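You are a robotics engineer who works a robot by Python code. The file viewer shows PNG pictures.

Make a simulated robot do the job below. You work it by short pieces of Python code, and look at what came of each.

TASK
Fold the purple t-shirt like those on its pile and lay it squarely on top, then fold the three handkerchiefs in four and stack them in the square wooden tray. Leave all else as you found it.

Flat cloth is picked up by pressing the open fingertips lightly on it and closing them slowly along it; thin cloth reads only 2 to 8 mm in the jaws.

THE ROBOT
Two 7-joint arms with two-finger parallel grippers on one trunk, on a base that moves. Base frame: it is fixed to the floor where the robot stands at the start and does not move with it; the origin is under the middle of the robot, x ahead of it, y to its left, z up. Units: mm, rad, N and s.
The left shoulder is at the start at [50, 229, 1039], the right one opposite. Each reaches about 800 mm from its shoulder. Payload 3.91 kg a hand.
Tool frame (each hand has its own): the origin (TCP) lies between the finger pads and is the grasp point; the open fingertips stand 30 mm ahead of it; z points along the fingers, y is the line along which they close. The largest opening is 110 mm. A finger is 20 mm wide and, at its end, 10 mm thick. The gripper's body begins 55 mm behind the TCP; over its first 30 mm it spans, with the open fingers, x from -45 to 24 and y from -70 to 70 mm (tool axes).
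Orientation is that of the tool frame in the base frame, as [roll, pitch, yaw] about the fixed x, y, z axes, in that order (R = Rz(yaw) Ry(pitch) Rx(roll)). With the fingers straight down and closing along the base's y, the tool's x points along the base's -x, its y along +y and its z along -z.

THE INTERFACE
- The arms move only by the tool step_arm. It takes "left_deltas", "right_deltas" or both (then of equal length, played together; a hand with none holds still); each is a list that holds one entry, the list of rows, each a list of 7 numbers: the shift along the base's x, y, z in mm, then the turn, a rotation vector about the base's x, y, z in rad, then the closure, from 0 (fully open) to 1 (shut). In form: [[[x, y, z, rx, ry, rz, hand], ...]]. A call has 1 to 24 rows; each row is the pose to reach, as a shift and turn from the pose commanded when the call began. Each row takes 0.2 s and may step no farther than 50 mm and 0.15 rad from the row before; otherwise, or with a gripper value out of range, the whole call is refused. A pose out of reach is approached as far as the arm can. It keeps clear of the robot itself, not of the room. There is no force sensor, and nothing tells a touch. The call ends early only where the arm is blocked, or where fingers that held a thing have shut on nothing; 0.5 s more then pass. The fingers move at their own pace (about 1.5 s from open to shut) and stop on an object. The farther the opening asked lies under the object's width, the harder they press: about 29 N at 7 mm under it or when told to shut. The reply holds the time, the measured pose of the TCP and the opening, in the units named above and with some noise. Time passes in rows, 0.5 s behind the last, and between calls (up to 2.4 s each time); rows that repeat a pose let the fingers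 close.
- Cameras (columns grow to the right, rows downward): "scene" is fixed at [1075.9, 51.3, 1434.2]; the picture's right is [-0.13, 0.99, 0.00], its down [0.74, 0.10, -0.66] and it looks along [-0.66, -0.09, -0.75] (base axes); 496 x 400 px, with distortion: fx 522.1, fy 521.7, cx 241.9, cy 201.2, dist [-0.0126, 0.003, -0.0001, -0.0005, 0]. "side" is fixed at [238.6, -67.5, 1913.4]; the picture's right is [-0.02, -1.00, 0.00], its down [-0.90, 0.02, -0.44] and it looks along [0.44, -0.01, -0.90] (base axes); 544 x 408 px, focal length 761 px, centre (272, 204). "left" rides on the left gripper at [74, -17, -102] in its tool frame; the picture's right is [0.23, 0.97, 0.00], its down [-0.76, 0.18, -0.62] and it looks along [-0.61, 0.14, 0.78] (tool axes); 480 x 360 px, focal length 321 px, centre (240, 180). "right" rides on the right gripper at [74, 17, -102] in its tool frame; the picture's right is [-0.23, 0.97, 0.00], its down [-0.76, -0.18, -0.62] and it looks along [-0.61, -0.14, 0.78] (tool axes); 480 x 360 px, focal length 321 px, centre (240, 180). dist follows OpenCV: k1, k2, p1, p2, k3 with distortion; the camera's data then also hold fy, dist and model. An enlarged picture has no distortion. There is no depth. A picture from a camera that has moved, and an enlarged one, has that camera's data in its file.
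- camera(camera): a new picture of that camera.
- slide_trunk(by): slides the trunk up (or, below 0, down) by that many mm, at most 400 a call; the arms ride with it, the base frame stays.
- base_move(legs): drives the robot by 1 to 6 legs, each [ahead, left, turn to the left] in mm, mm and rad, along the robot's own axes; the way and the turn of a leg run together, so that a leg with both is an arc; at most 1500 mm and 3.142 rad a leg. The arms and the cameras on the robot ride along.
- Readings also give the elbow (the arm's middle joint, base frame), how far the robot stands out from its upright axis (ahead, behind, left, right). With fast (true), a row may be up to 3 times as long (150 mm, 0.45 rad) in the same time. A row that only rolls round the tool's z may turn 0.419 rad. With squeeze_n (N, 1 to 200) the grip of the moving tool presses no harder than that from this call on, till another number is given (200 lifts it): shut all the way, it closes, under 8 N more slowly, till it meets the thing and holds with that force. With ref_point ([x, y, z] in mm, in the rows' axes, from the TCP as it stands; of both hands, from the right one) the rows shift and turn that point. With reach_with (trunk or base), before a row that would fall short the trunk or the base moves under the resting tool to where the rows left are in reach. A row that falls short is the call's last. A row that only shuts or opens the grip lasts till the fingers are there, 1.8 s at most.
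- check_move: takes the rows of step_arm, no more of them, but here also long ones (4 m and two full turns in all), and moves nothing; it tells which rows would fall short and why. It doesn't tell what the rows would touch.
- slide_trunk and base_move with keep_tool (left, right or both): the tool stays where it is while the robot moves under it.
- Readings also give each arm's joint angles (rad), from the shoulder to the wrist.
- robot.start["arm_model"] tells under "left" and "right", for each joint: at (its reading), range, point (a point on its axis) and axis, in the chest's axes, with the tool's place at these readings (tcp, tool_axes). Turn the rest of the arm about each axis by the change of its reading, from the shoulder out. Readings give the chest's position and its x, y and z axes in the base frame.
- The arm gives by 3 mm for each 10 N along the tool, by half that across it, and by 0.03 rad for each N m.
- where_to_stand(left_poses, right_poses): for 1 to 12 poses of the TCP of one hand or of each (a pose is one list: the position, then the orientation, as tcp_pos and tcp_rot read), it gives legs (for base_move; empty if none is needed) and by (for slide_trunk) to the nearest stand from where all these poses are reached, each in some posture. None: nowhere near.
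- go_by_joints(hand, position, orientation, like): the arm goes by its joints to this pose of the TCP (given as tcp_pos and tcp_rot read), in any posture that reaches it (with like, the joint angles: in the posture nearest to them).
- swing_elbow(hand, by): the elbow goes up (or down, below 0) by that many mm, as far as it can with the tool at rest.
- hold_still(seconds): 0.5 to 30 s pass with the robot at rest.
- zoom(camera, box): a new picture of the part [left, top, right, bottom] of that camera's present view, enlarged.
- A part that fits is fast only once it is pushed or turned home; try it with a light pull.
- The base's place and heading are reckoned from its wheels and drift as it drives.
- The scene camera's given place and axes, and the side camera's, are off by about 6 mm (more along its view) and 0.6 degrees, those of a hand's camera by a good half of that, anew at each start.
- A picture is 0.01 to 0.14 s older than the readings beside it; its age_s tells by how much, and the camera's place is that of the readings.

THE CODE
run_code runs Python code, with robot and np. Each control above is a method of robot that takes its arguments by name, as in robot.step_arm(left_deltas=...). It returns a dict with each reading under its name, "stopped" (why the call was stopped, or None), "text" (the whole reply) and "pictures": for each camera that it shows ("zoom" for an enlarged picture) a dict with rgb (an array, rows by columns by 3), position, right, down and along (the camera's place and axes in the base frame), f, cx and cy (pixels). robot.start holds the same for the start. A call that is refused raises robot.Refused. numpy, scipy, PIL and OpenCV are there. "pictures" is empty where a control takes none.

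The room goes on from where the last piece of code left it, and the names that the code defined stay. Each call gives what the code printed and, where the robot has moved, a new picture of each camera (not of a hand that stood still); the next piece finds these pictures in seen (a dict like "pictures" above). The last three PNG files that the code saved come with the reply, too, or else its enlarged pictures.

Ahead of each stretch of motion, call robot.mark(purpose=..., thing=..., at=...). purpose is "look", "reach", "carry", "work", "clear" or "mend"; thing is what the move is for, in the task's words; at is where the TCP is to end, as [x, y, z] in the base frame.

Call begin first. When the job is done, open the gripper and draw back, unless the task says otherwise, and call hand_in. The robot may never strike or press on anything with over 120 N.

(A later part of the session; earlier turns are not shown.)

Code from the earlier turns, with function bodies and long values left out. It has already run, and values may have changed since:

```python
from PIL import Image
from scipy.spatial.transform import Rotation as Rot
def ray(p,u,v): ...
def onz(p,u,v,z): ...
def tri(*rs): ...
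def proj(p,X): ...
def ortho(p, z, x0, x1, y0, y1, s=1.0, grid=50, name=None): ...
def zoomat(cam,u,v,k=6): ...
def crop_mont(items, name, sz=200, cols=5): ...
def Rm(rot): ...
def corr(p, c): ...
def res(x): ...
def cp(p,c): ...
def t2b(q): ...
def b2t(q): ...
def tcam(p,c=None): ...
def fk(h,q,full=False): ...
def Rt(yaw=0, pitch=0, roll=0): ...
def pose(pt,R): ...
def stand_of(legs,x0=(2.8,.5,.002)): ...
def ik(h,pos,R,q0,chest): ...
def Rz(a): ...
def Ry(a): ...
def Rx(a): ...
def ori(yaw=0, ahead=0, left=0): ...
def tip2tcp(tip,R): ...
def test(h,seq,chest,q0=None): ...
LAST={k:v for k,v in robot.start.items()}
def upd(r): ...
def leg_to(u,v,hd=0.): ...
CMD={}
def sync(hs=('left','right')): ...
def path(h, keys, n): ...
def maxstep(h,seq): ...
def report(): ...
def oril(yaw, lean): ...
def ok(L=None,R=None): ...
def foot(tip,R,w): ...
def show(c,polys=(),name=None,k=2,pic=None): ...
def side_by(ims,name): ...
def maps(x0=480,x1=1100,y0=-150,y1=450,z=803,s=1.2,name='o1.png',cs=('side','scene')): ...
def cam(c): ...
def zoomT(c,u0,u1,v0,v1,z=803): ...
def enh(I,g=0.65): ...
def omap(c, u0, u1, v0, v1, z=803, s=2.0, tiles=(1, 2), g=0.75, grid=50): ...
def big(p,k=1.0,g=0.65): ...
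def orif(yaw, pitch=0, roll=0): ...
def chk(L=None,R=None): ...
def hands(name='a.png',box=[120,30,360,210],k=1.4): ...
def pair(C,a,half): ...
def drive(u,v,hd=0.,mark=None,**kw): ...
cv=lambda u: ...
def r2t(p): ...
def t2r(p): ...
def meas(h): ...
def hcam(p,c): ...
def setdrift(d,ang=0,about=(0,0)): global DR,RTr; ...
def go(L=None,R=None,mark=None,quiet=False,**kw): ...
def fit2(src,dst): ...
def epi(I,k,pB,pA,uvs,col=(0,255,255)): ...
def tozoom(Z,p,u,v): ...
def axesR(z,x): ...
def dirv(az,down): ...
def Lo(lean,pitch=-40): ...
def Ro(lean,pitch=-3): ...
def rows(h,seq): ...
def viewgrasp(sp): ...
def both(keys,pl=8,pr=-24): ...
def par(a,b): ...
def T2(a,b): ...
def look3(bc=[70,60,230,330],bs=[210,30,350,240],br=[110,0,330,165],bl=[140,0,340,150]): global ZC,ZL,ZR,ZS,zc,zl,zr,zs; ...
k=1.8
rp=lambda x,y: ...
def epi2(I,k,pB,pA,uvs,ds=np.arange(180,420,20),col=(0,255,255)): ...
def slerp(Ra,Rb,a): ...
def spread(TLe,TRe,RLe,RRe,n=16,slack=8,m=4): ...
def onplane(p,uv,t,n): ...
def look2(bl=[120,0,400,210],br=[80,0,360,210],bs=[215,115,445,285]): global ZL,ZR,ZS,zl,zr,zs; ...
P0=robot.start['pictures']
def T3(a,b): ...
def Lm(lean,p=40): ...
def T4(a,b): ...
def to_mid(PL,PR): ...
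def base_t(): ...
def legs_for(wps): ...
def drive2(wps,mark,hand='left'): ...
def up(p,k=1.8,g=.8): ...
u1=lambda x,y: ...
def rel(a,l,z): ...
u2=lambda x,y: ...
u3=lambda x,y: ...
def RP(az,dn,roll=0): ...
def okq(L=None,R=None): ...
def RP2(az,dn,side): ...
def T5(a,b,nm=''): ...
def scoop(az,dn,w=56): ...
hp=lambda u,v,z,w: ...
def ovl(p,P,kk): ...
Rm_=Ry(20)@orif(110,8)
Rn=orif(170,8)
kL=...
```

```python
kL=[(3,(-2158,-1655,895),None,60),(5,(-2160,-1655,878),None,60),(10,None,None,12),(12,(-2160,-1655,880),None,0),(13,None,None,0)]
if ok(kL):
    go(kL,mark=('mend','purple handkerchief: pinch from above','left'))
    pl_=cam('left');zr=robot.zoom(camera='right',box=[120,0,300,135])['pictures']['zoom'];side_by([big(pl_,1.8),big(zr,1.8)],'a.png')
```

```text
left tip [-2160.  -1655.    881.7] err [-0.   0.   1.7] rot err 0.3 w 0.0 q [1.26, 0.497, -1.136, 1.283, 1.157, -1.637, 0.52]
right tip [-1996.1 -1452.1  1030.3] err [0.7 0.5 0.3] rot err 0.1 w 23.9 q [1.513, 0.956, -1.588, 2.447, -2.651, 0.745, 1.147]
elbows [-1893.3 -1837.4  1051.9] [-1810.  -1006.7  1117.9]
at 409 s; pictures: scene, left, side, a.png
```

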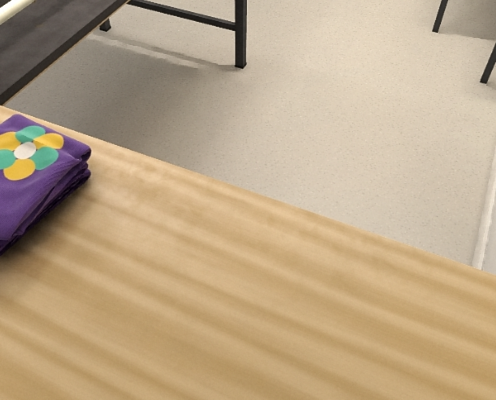

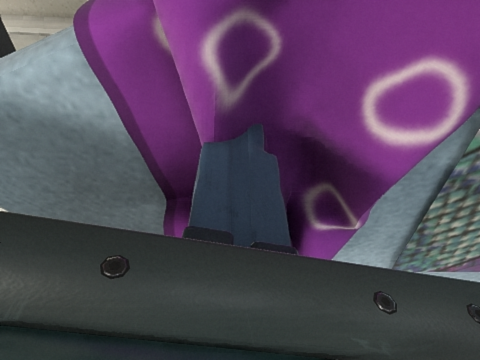

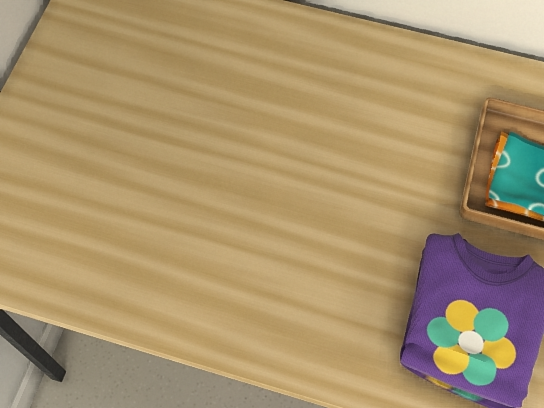

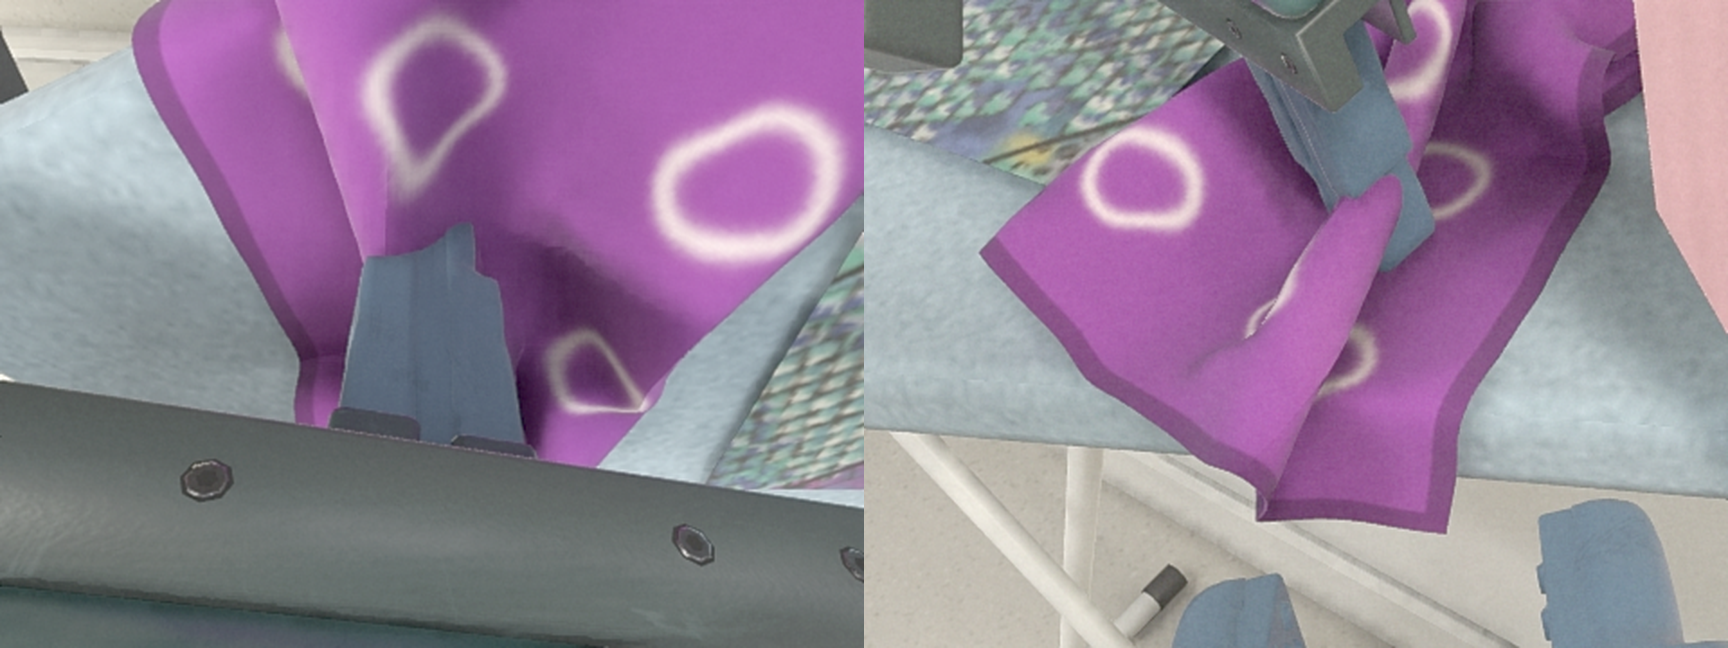

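```python
kL=[(3,(-2150,-1655,940),None,0),(10,(-1965,-1665,1050),orif(180,18),0)]
if ok(kL): go(kL,mark=('clear','purple cloth on the ironing board','left'))
r=drive2([(-1520,-1250,180),(-1540,-790,180)],('look','the three handkerchiefs: the checked cloths on the white table'))
```

```text
left tip [-1965.4 -1665.9  1051. ] err [-0.4 -0.9  1. ] rot err 0.2 w 0.0 q [1.723, 0.922, -1.241, 2.218, 1.611, -1.794, 1.295]
right tip [-1996.5 -1452.1  1030.2] err [0.2 0.5 0.2] rot err 0.1 w 23.9 q [1.515, 0.956, -1.587, 2.447, -2.648, 0.745, 1.147]
elbows [-1823.6 -1941.6  1166.2] [-1810.  -1006.7  1117.9]
stand (array([-1533.6,  -802.2,     0. ]), np.float64(178.71912317993363)) None
left tip [-1931.5  -980.   1050.6] err [0. 0. 1.] rot err 0.0 w 0.0 q [1.721, 0.918, -1.241, 2.217, 1.609, -1.794, 1.295]
right tip [-1959.9  -766.5  1029.9] err [0.  0.  0.2] rot err 0.0 w 23.9 q [1.515, 0.956, -1.588, 2.447, -2.649, 0.745, 1.147]
at 418 s; pictures: scene, right, left, side
```

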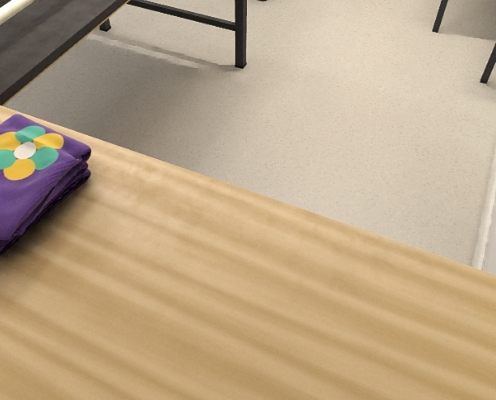

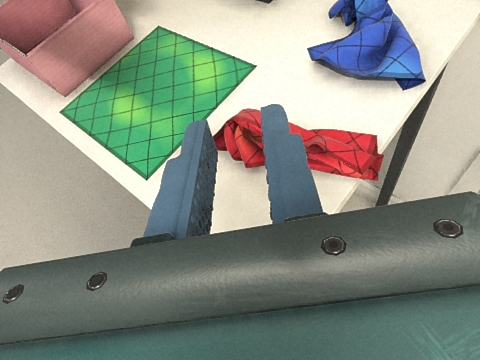

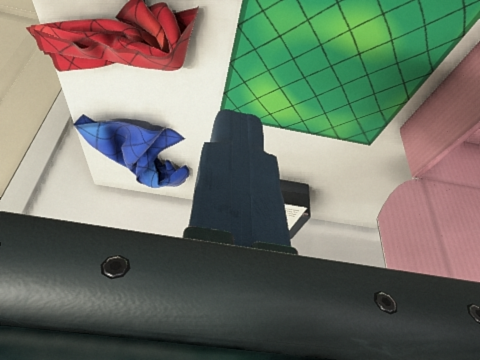

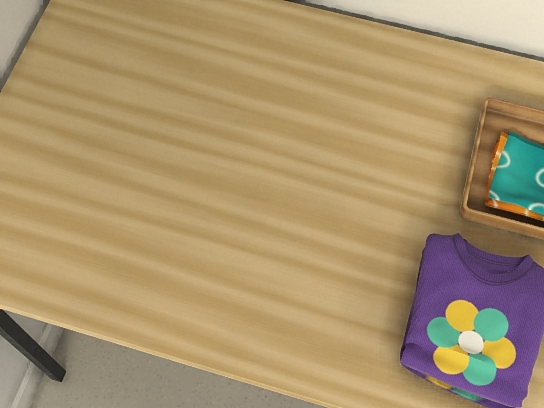

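```python
SL=hcam(seen['left'],'left');SR=hcam(seen['right'],'right')
print(tri(ray(SL,221,111),ray(SR,257,66)),tri(ray(SL,365,144),ray(SR,159,26)))
X=np.array([onz(SR,*p,800) for p in((257,66),(159,26),(60,111),(146,180))]);print(X.round(),np.linalg.norm(X-np.roll(X,1,0),axis=1).round())
zl=robot.zoom(camera='left',box=[10,0,230,120])['pictures']['zoom'];zr=robot.zoom(camera='right',box=[200,70,400,200])['pictures']['zoom'];ZL=hcam(zl,'left');ZR=hcam(zr,'right')
side_by([big(zl,1.8),big(zr,1.8)],'a.png')
```

```text
(array([-2178.5,  -985.6,   794.6]), [2.2, 2.2]) (array([-2170.5, -1217. ,   805.1]), [2.5, 2.5])
[[-2177.  -983.   800.]
 [-2171. -1221.   800.]
 [-1931. -1223.   800.]
 [-1933.  -982.   800.]] [244. 239. 240. 241.]
at 418 s; pictures: a.png
```

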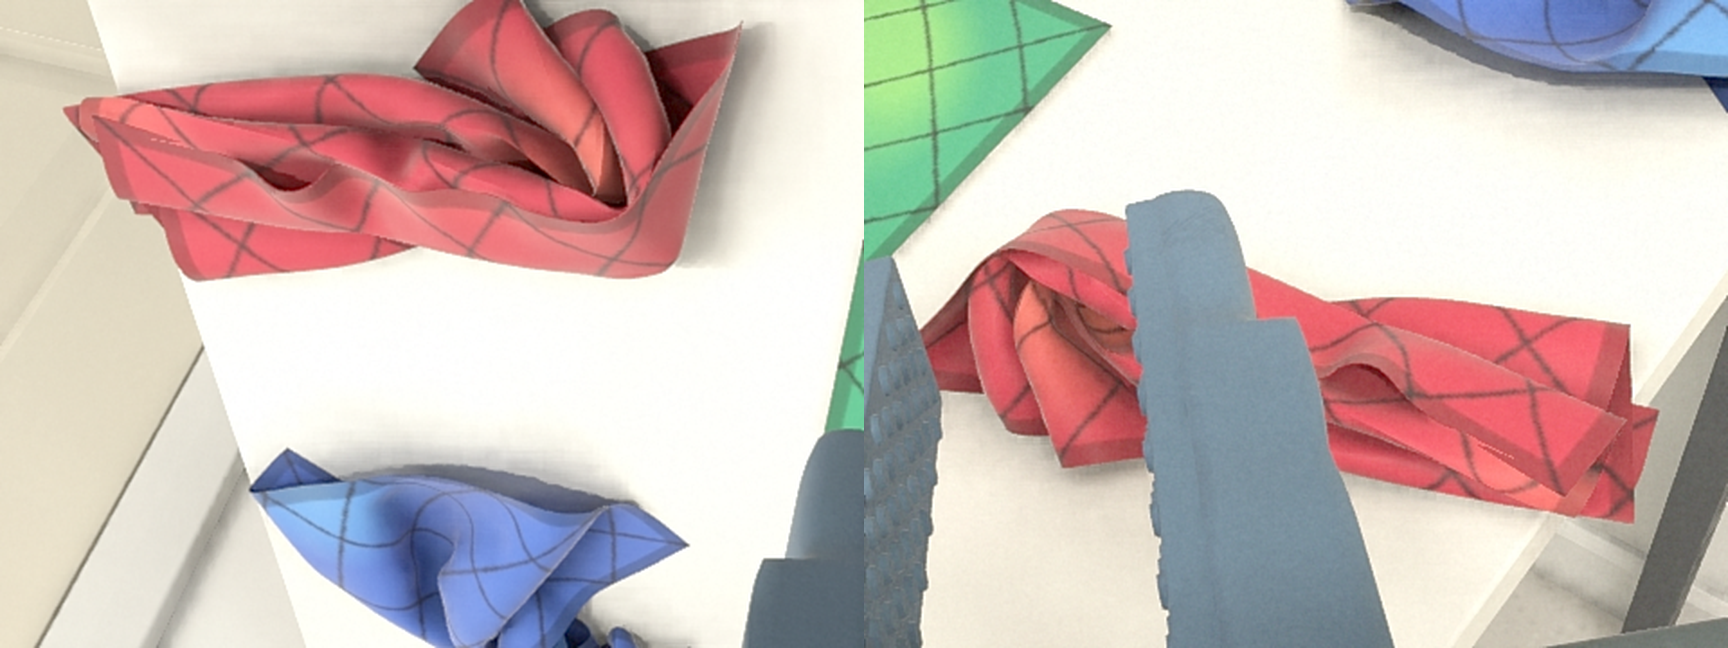

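```python
X,e=tri(ray(ZL,630/k,207/k),ray(ZR,*rp(1003,250)));print(X,e)
zr0=robot.zoom(camera='right',box=[200,70,400,200])['pictures']['zoom']
kL=[(6,X+[8,0,30],orif(180,10),0),(8,X+[0,0,-9],None,0)]
if e[0]<5 and 815<X[2]<880 and ok(kL):
    go(kL,mark=('look','the three handkerchiefs: feel the red checked cloth','left'))
    zl=robot.zoom(camera='left',box=[120,40,360,220])['pictures']['zoom'];zr=robot.zoom(camera='right',box=[200,70,400,200])['pictures']['zoom']
    side_by([big(zl,1.8),big(zr,1.8)],'a.png');D=np.abs(zr['rgb'].astype(int)-zr0['rgb']).max(2);Image.fromarray(np.clip(D*4,0,255).astype('uint8')).resize((960,720)).save('b.png')
```

```text
[-2056.1  -915.1   843.9] [0.7, 0.7]
left tip [-2056.2  -915.1   835.6] err [-0.1 -0.   0.7] rot err 0.3 w 0.0 q [1.333, 0.564, -1.501, 1.616, 1.213, -1.436, 1.084]
right tip [-1959.8  -766.2  1030.1] err [0.1 0.3 0.4] rot err 0.1 w 23.9 q [1.501, 0.955, -1.59, 2.445, -2.669, 0.744, 1.15]
elbows [-1857.7 -1169.6  1069.8] [-1767.8  -323.   1119. ]
at 420 s; pictures: scene, left, side, a.png, b.png
```

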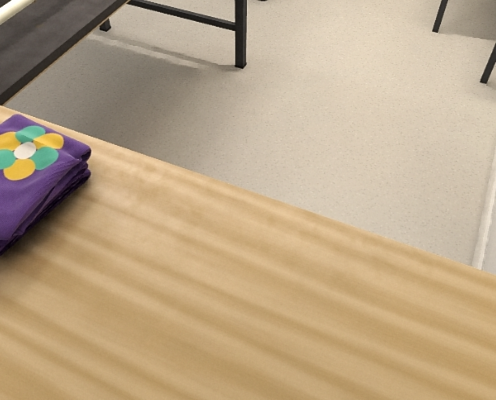

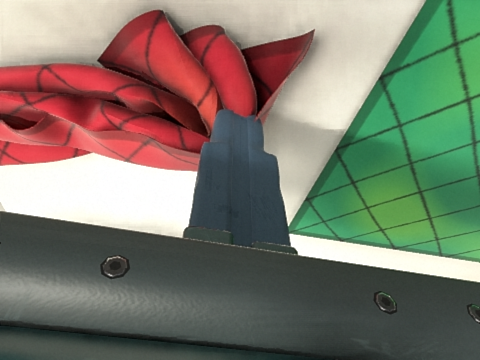

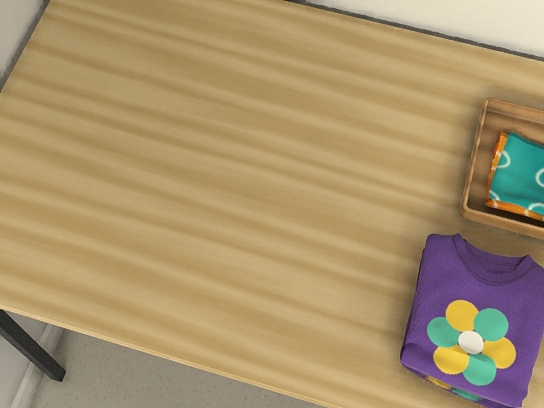

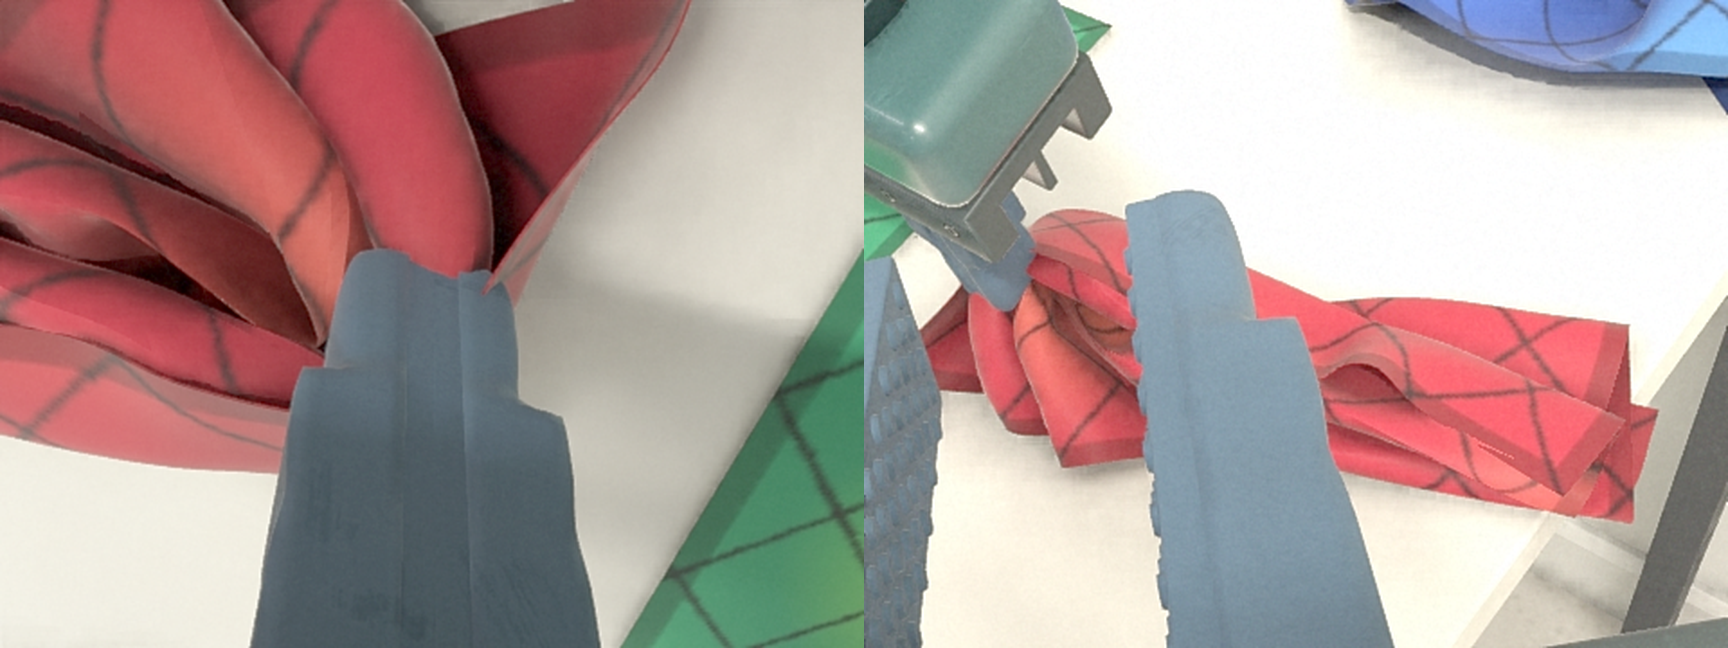

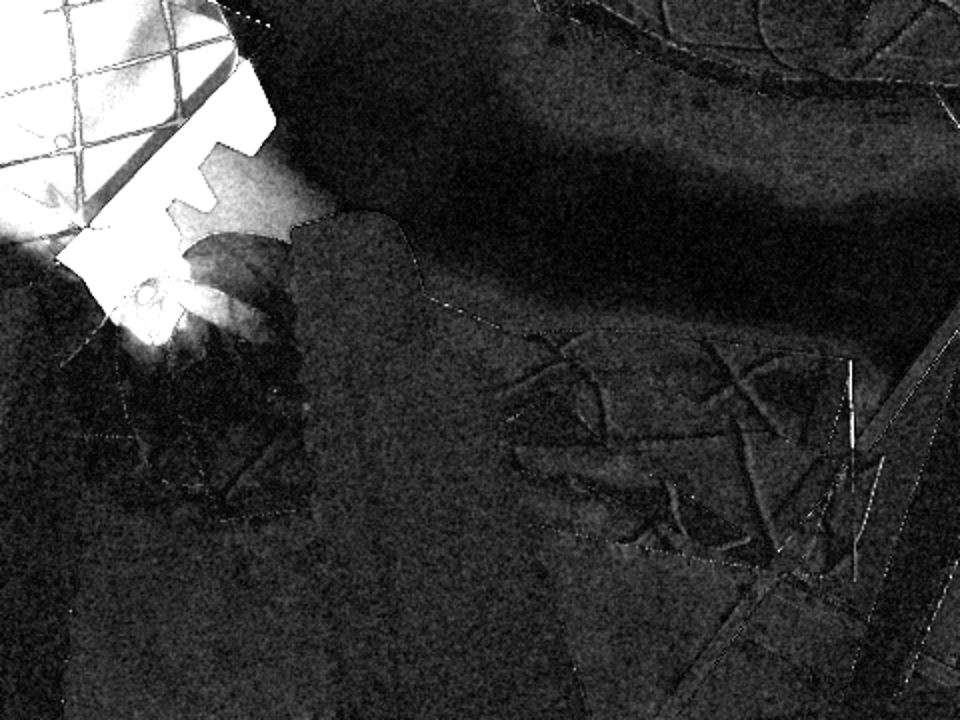

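```python
kL=[(2,CMD['left'][0]+[4,0,30],None,0),(8,rel(400,170,1030),orif(179,22),50)]
if ok(kL): go(kL,mark=('clear','red checked cloth','left'),quiet=True)
r=drive2([(-1560,-470,138),(-1700,-110,90)],('reach','blue handkerchief'))
```

```text
stand (array([-1690.3,  -126.3,     0. ]), np.float64(88.8220451239075)) None
left tip [-1855.1   277.3  1031.2] err [0.  0.  1.2] rot err 0.0 w 50.4 q [1.665, 0.88, -1.26, 2.271, 1.484, -1.756, 1.353]
right tip [-1658.5   299.7  1030.4] err [0.  0.  0.2] rot err 0.0 w 23.9 q [1.515, 0.956, -1.588, 2.447, -2.649, 0.745, 1.147]
at 428 s; pictures: scene, right, left, side
```

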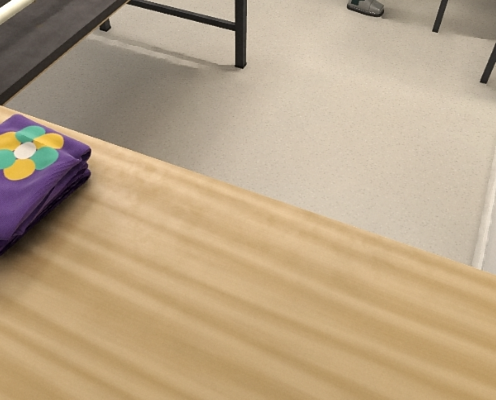

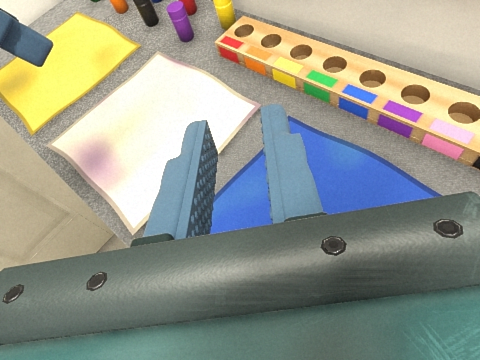

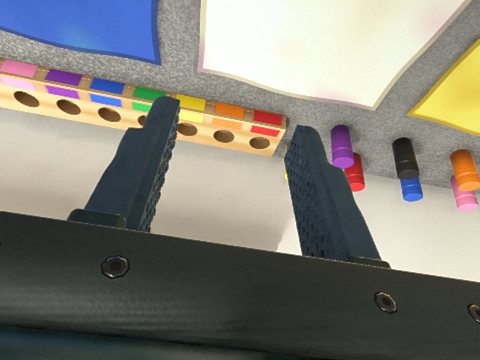

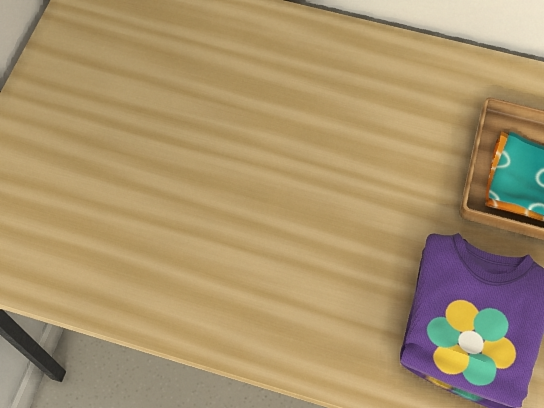

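```python
SL=hcam(seen['left'],'left');SR=hcam(seen['right'],'right')
side_by([big(seen['left'],2,.8),big(seen['right'],2,.8)],'a.png')
for nm,a,b in(('blue far-left',(161,65),(289,116)),('white far-right',(197,71),(261,104)),('white far-left',(375,110),(158,51)),('yellow far-right',(407,113),(141,45))):
    print(nm,tri(ray(SL,*a),ray(SR,*b)),onz(SL,*a,801).round(),onz(SR,*b,801).round())
for nm,b in(('white near-left',(47,147)),('white near-right',(133,235)),('yellow near-right',(33,133)),('yellow far-left',(79,13))): print(nm,onz(SR,*b,801).round())
```

```text
blue far-left (array([-1771.9,   462.7,   801.4]), [0.5, 0.5]) [-1772.   464.   801.] [-1772.   462.   801.]
white far-right (array([-1817.8,   458.3,   803.8]), [0.4, 0.4]) [-1818.   461.   801.] [-1819.   460.   801.]
white far-left (array([-2067.9,   466.1,   797.6]), [2.2, 2.2]) [-2067.   466.   801.] [-2060.   462.   801.]
yellow far-right (array([-2113.6,   461. ,   797. ]), [1.6, 1.6]) [-2112.   459.   801.] [-2105.   457.   801.]
white near-left [-2066.   214.   801.]
white near-right [-1826.   210.   801.]
yellow near-right [-2117.   215.   801.]
yellow far-left [-2332.   458.   801.]
at 428 s; pictures: a.png
```

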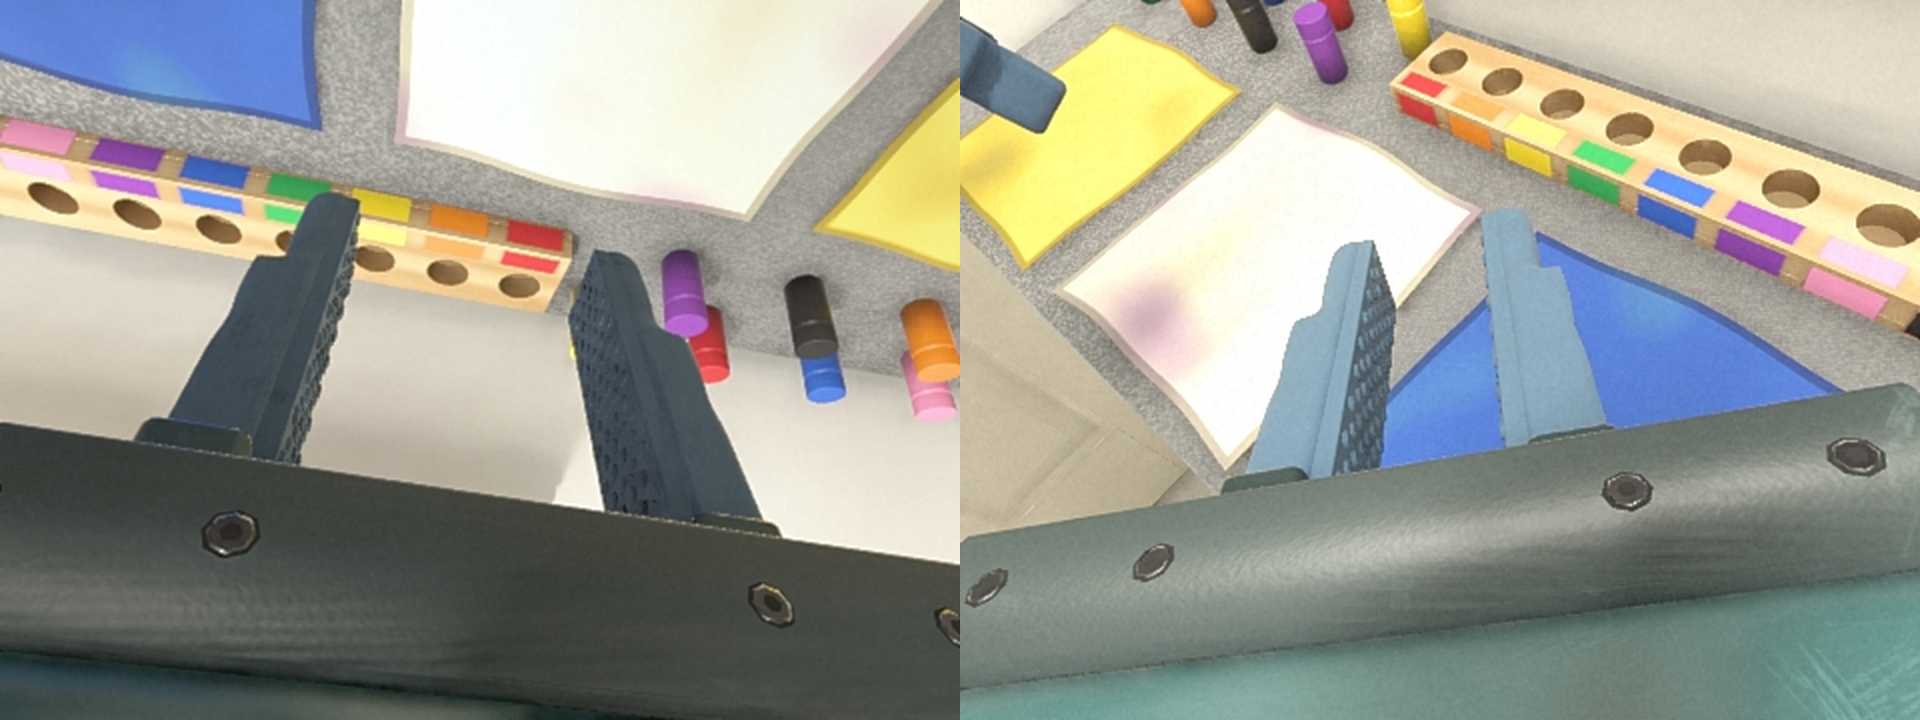

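```python
report(); print(base_t())
ps={c:cam(c) for c in ('left','right','scene','side')}
side_by([big(ps['left'],1.8),big(ps['right'],1.8)],'a.png');side_by([big(ps['scene'],1.7),big(ps['side'],1.7)],'b.png')
```

```text
left tip [-1855.1   277.3  1031.2] err [0.  0.  1.2] rot err 0.0 w 50.4 q [1.665, 0.88, -1.26, 2.271, 1.484, -1.756, 1.353]
right tip [-1658.5   299.7  1030.4] err [0.  0.  0.2] rot err 0.0 w 23.9 q [1.515, 0.956, -1.588, 2.447, -2.649, 0.745, 1.147]
(array([-1690.3,  -126.3,     0. ]), np.float64(88.8220451239075))
at 428 s; pictures: a.png, b.png
```

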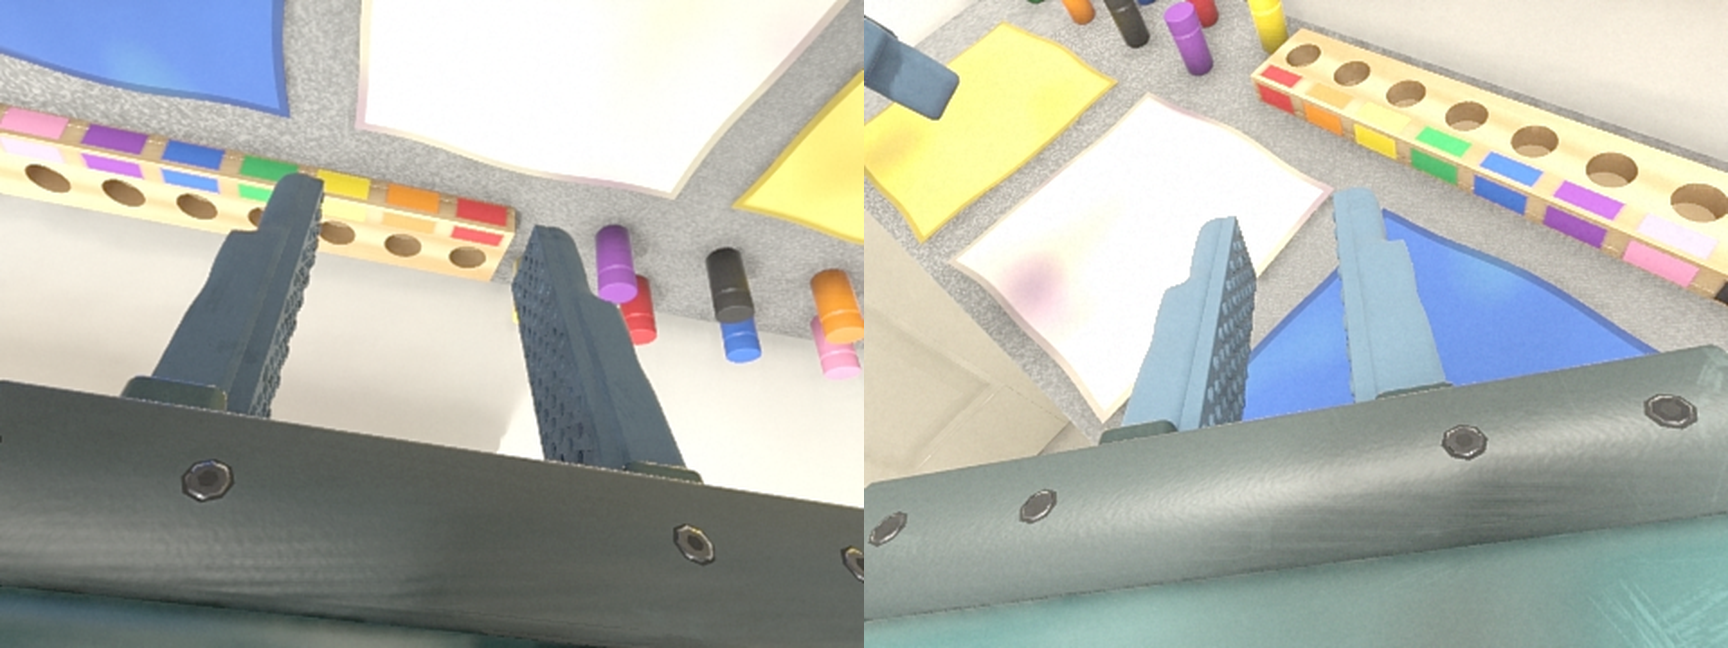

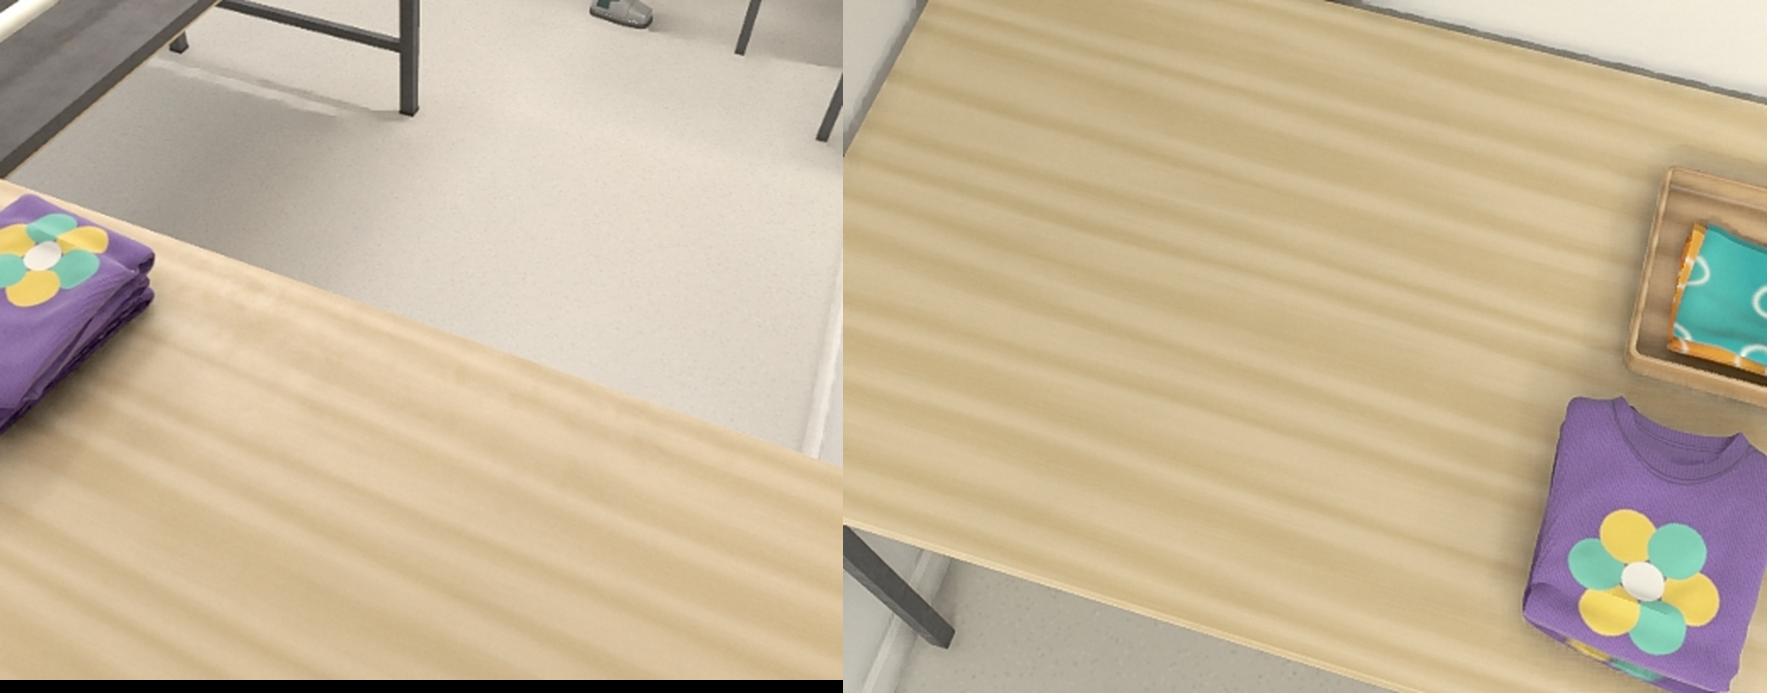

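```python
print(type(P0), list(P0.keys()) if hasattr(P0,'keys') else None)
PP=robot.start['pictures']
big(PP['scene'],2.6).save('a.png');big(PP['side'],2.6).save('b.png');side_by([big(PP['left'],1.8),big(PP['right'],1.8)],'c.png')
print(robot.start['text'][:3000])
```

```text
<class 'dict'> ['scene', 'right', 'left', 'side']
time_s: 0.0
left_tcp_pos: [516.6, 123.1, 1007.7]
left_tcp_rot: [3.142, -0.002, 3.133]
left_width: 110.0
left_joint angles: [1.988, 0.436, -1.714, 1.33, 1.93, -1.698, 0.881]
left_elbow: [315.9, 342.0, 1152.9]
right_tcp_pos: [375.0, -179.9, 978.6]
right_tcp_rot: [-3.136, -0.007, 3.14]
right_width: 110.0
right_joint angles: [1.988, 0.852, -1.616, 2.033, -1.197, 1.695, -1.943]
right_elbow: [251.0, -449.0, 1126.9]
trunk travel left (down, up): [-259.0, 244.0]
robot x, y, heading: [2.8, 0.5, 0.002]
stands out: [570.0, 300.0, 410.0, 510.0]
chest position: [-0.0, -0.1, 1038.6]
chest axes: [[1.0, 0.0, 0.0], [0.0, 1.0, 0.0], [0.0, 0.0, 1.0]]
at 428 s; pictures: a.png, b.png, c.png
```

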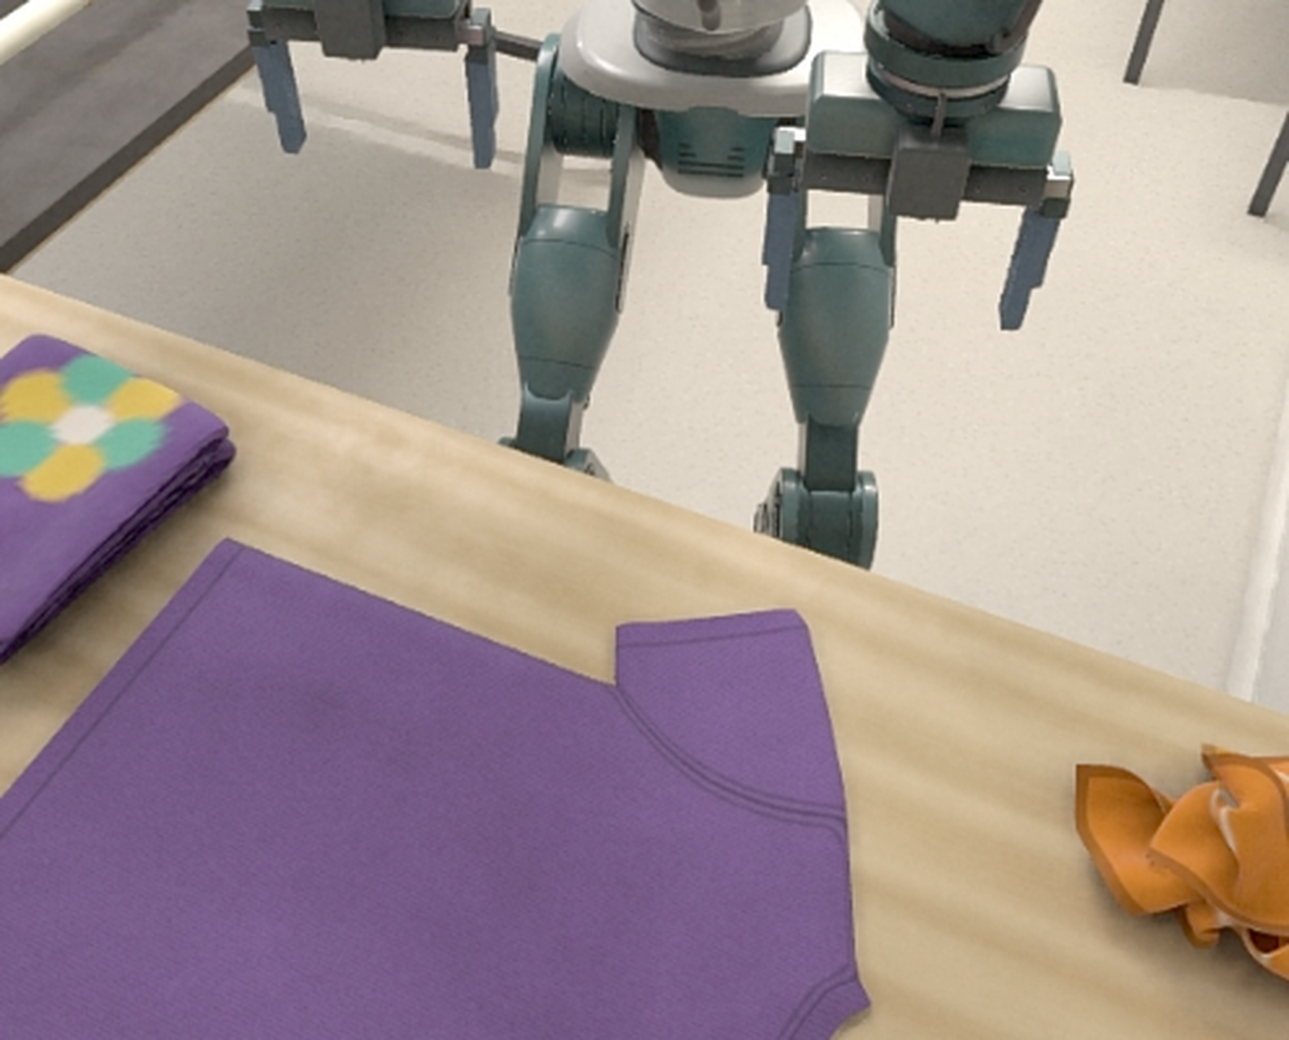

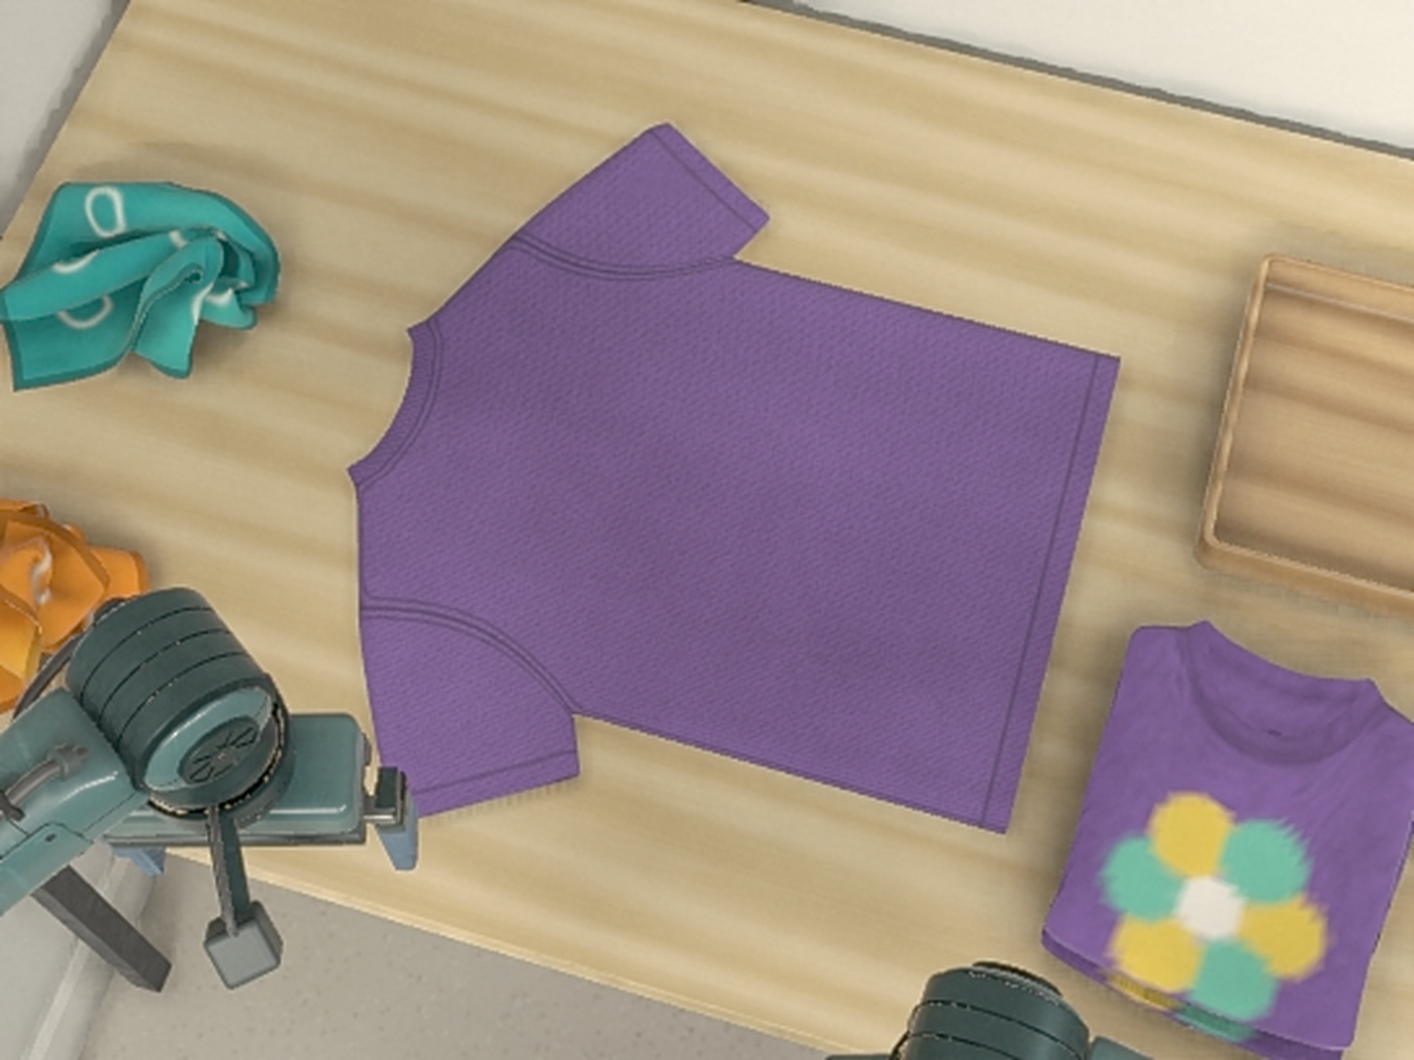

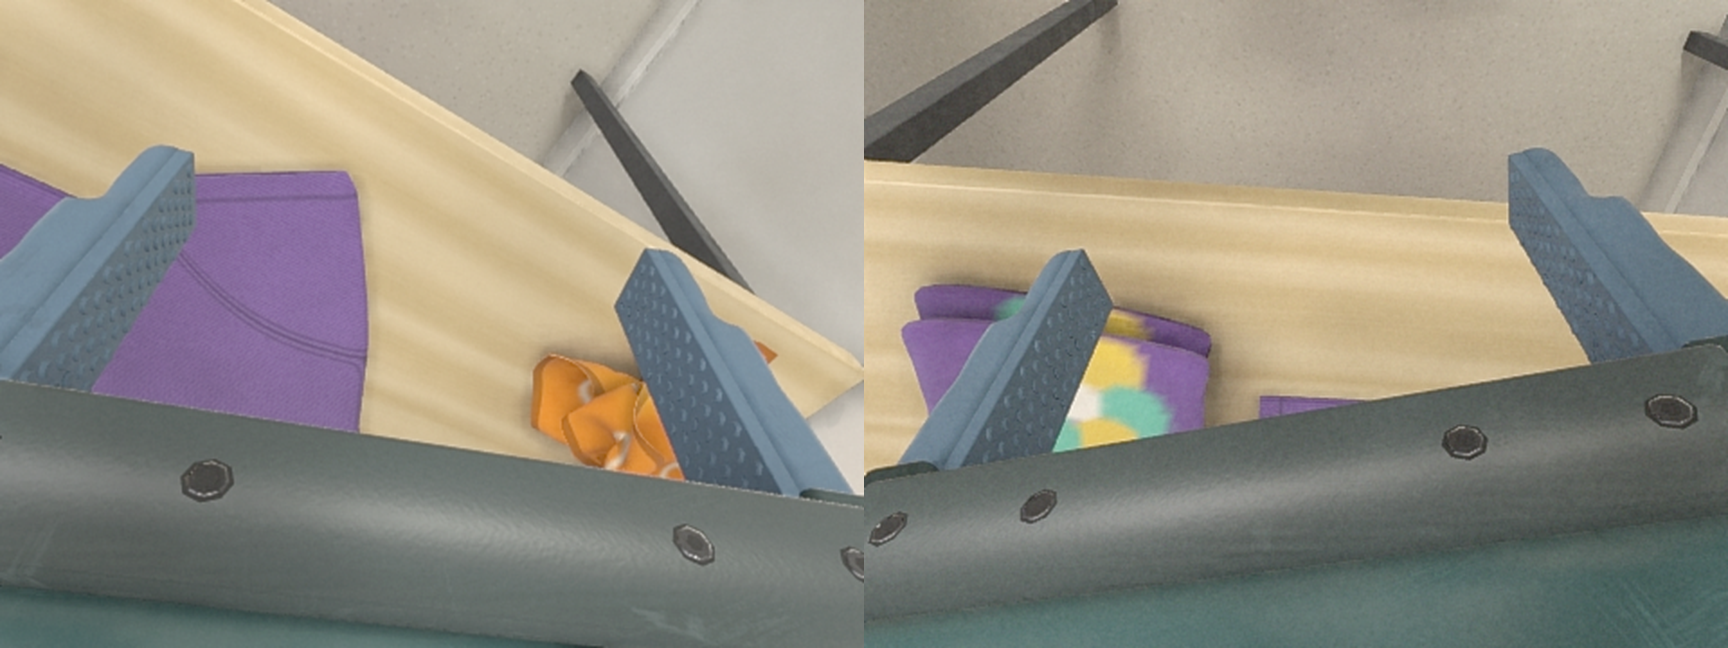

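```python
hd=base_t()[1]
print(CMD['left'][1].round(2),CMD['right'][1].round(2))
for pl in (0,10,16,25):
    kL=[(12,(-1760,335,900),orif(-90+90,pl),48),(16,(-1750,337,800),None,None)]
    print('L',pl,okq(L=kL))
for pr in (0,-10,-16):
    kR=[(16,(-1550,335,900),orif(0,pr),48),(20,(-1550,337,800),None,None)]
    print('R',pr,okq(R=kR),np.degrees(Rot.from_matrix(orif(0,pr)@CMD['right'][1].T).magnitude()))
print(r2t(LAST['left_elbow']),r2t(LAST['right_elbow']))
print(robot.start['arm_model']['right'] if 0 else [j['range'] for j in robot.start['arm_model']['right']['joints']] if 'joints' in robot.start['arm_model']['right'] else robot.start['arm_model']['right'])
```

```text
[[-0.  -1.   0. ]
 [-0.9  0.   0.4]
 [-0.4  0.  -0.9]] [[-0.3  0.7 -0.7]
 [ 0.3  0.7  0.7]
 [ 0.9  0.  -0.4]]
L 0 ok
L 10 ok
L 16 ok
L 25 ok
R 0 ok 79.64632229354447
R -10 ok 71.73368248299121
R -16 ok 67.21415898851419
[-2141.7   144.3  1154.9] [-1215.5   108.6  1117.9]
{'at': [1.98863, 0.85102, -1.61617, 2.03313, -1.19782, 1.69471, -1.94255], 'range': [[-1.15192, 2.96706], [-0.40143, 2.56563], [-2.56563, 2.56563], [0.03491, 2.51327], [-2.86234, 2.86234], [-2.00713, 2.00713], [-3.00197, 3.00197]], 'point': [[50.0, -164.6, 0.0], [50.0, -229.0, 0.0], [106.0, -298.9, 24.9], [250.9, -448.9, 88.2], [302.7, -367.8, 106.5], [376.6, -179.1, 130.2], [376.2, -179.4, 75.2]], 'axis': [[0.0, -1.0, 0.0], [0.4057, 0.0, -0.914], [0.6025, -0.752, 0.2674], [-0.3741, 0.0299, 0.9269], [0.3623, 0.9247, 0.1164], [-0.9313, 0.3642, 0.0054], [-0.0077, -0.0048, -1.0]], 'slides': [False, False, False, False, False, False, False], 'tcp': [375.2, -180.0, -59.8], 'tool_axes': [[-1.0, 0.0011, 0.0077], [0.0011, 1.0, -0.0048], [-0.0077, -0.0048, -1.0]]}
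at 428 s; pictures: scene, side
```

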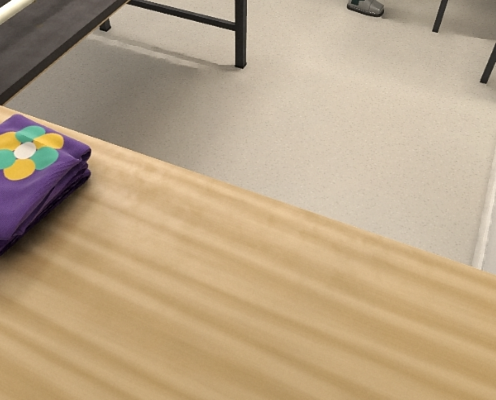

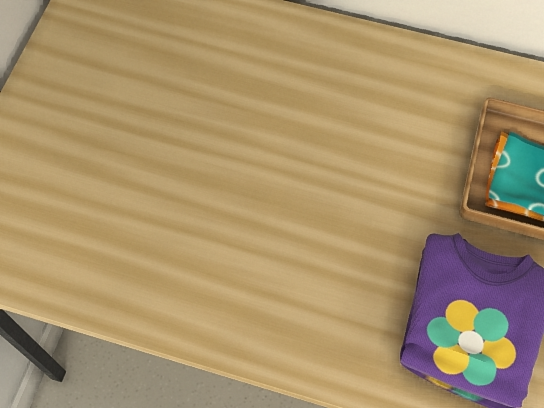

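```python
kL=[(13,(-1752,335,905),orif(0,0),48)]
kR=[(6,(-1600,310,1000),slerp(CMD['right'][1],orif(0,0),0.5),36),(13,(-1548,335,905),orif(0,0),48)]
if ok(kL,kR):
    go(kL,kR,mark=('reach','blue handkerchief'))
    pl_,pr_=cam('left'),cam('right');side_by([big(pl_,1.8),big(pr_,1.8)],'a.png');ZL,ZR=hcam(pl_,'left'),hcam(pr_,'right')
```

```text
left tip [-1751.8   335.7   906.2] err [0.2 0.7 1.2] rot err 0.1 w 47.6 q [1.487, 0.445, -1.473, 1.667, 1.503, -1.641, -0.333]
right tip [-1547.8   336.7   905. ] err [0.2 1.7 0. ] rot err 0.2 w 48.9 q [1.862, 0.571, -1.967, 1.731, -1.361, 1.304, -0.506]
elbows [-2027.8   219.5  1107.1] [-1303.9   177.1  1200.1]
at 432 s; pictures: scene, right, left, side, a.png
```

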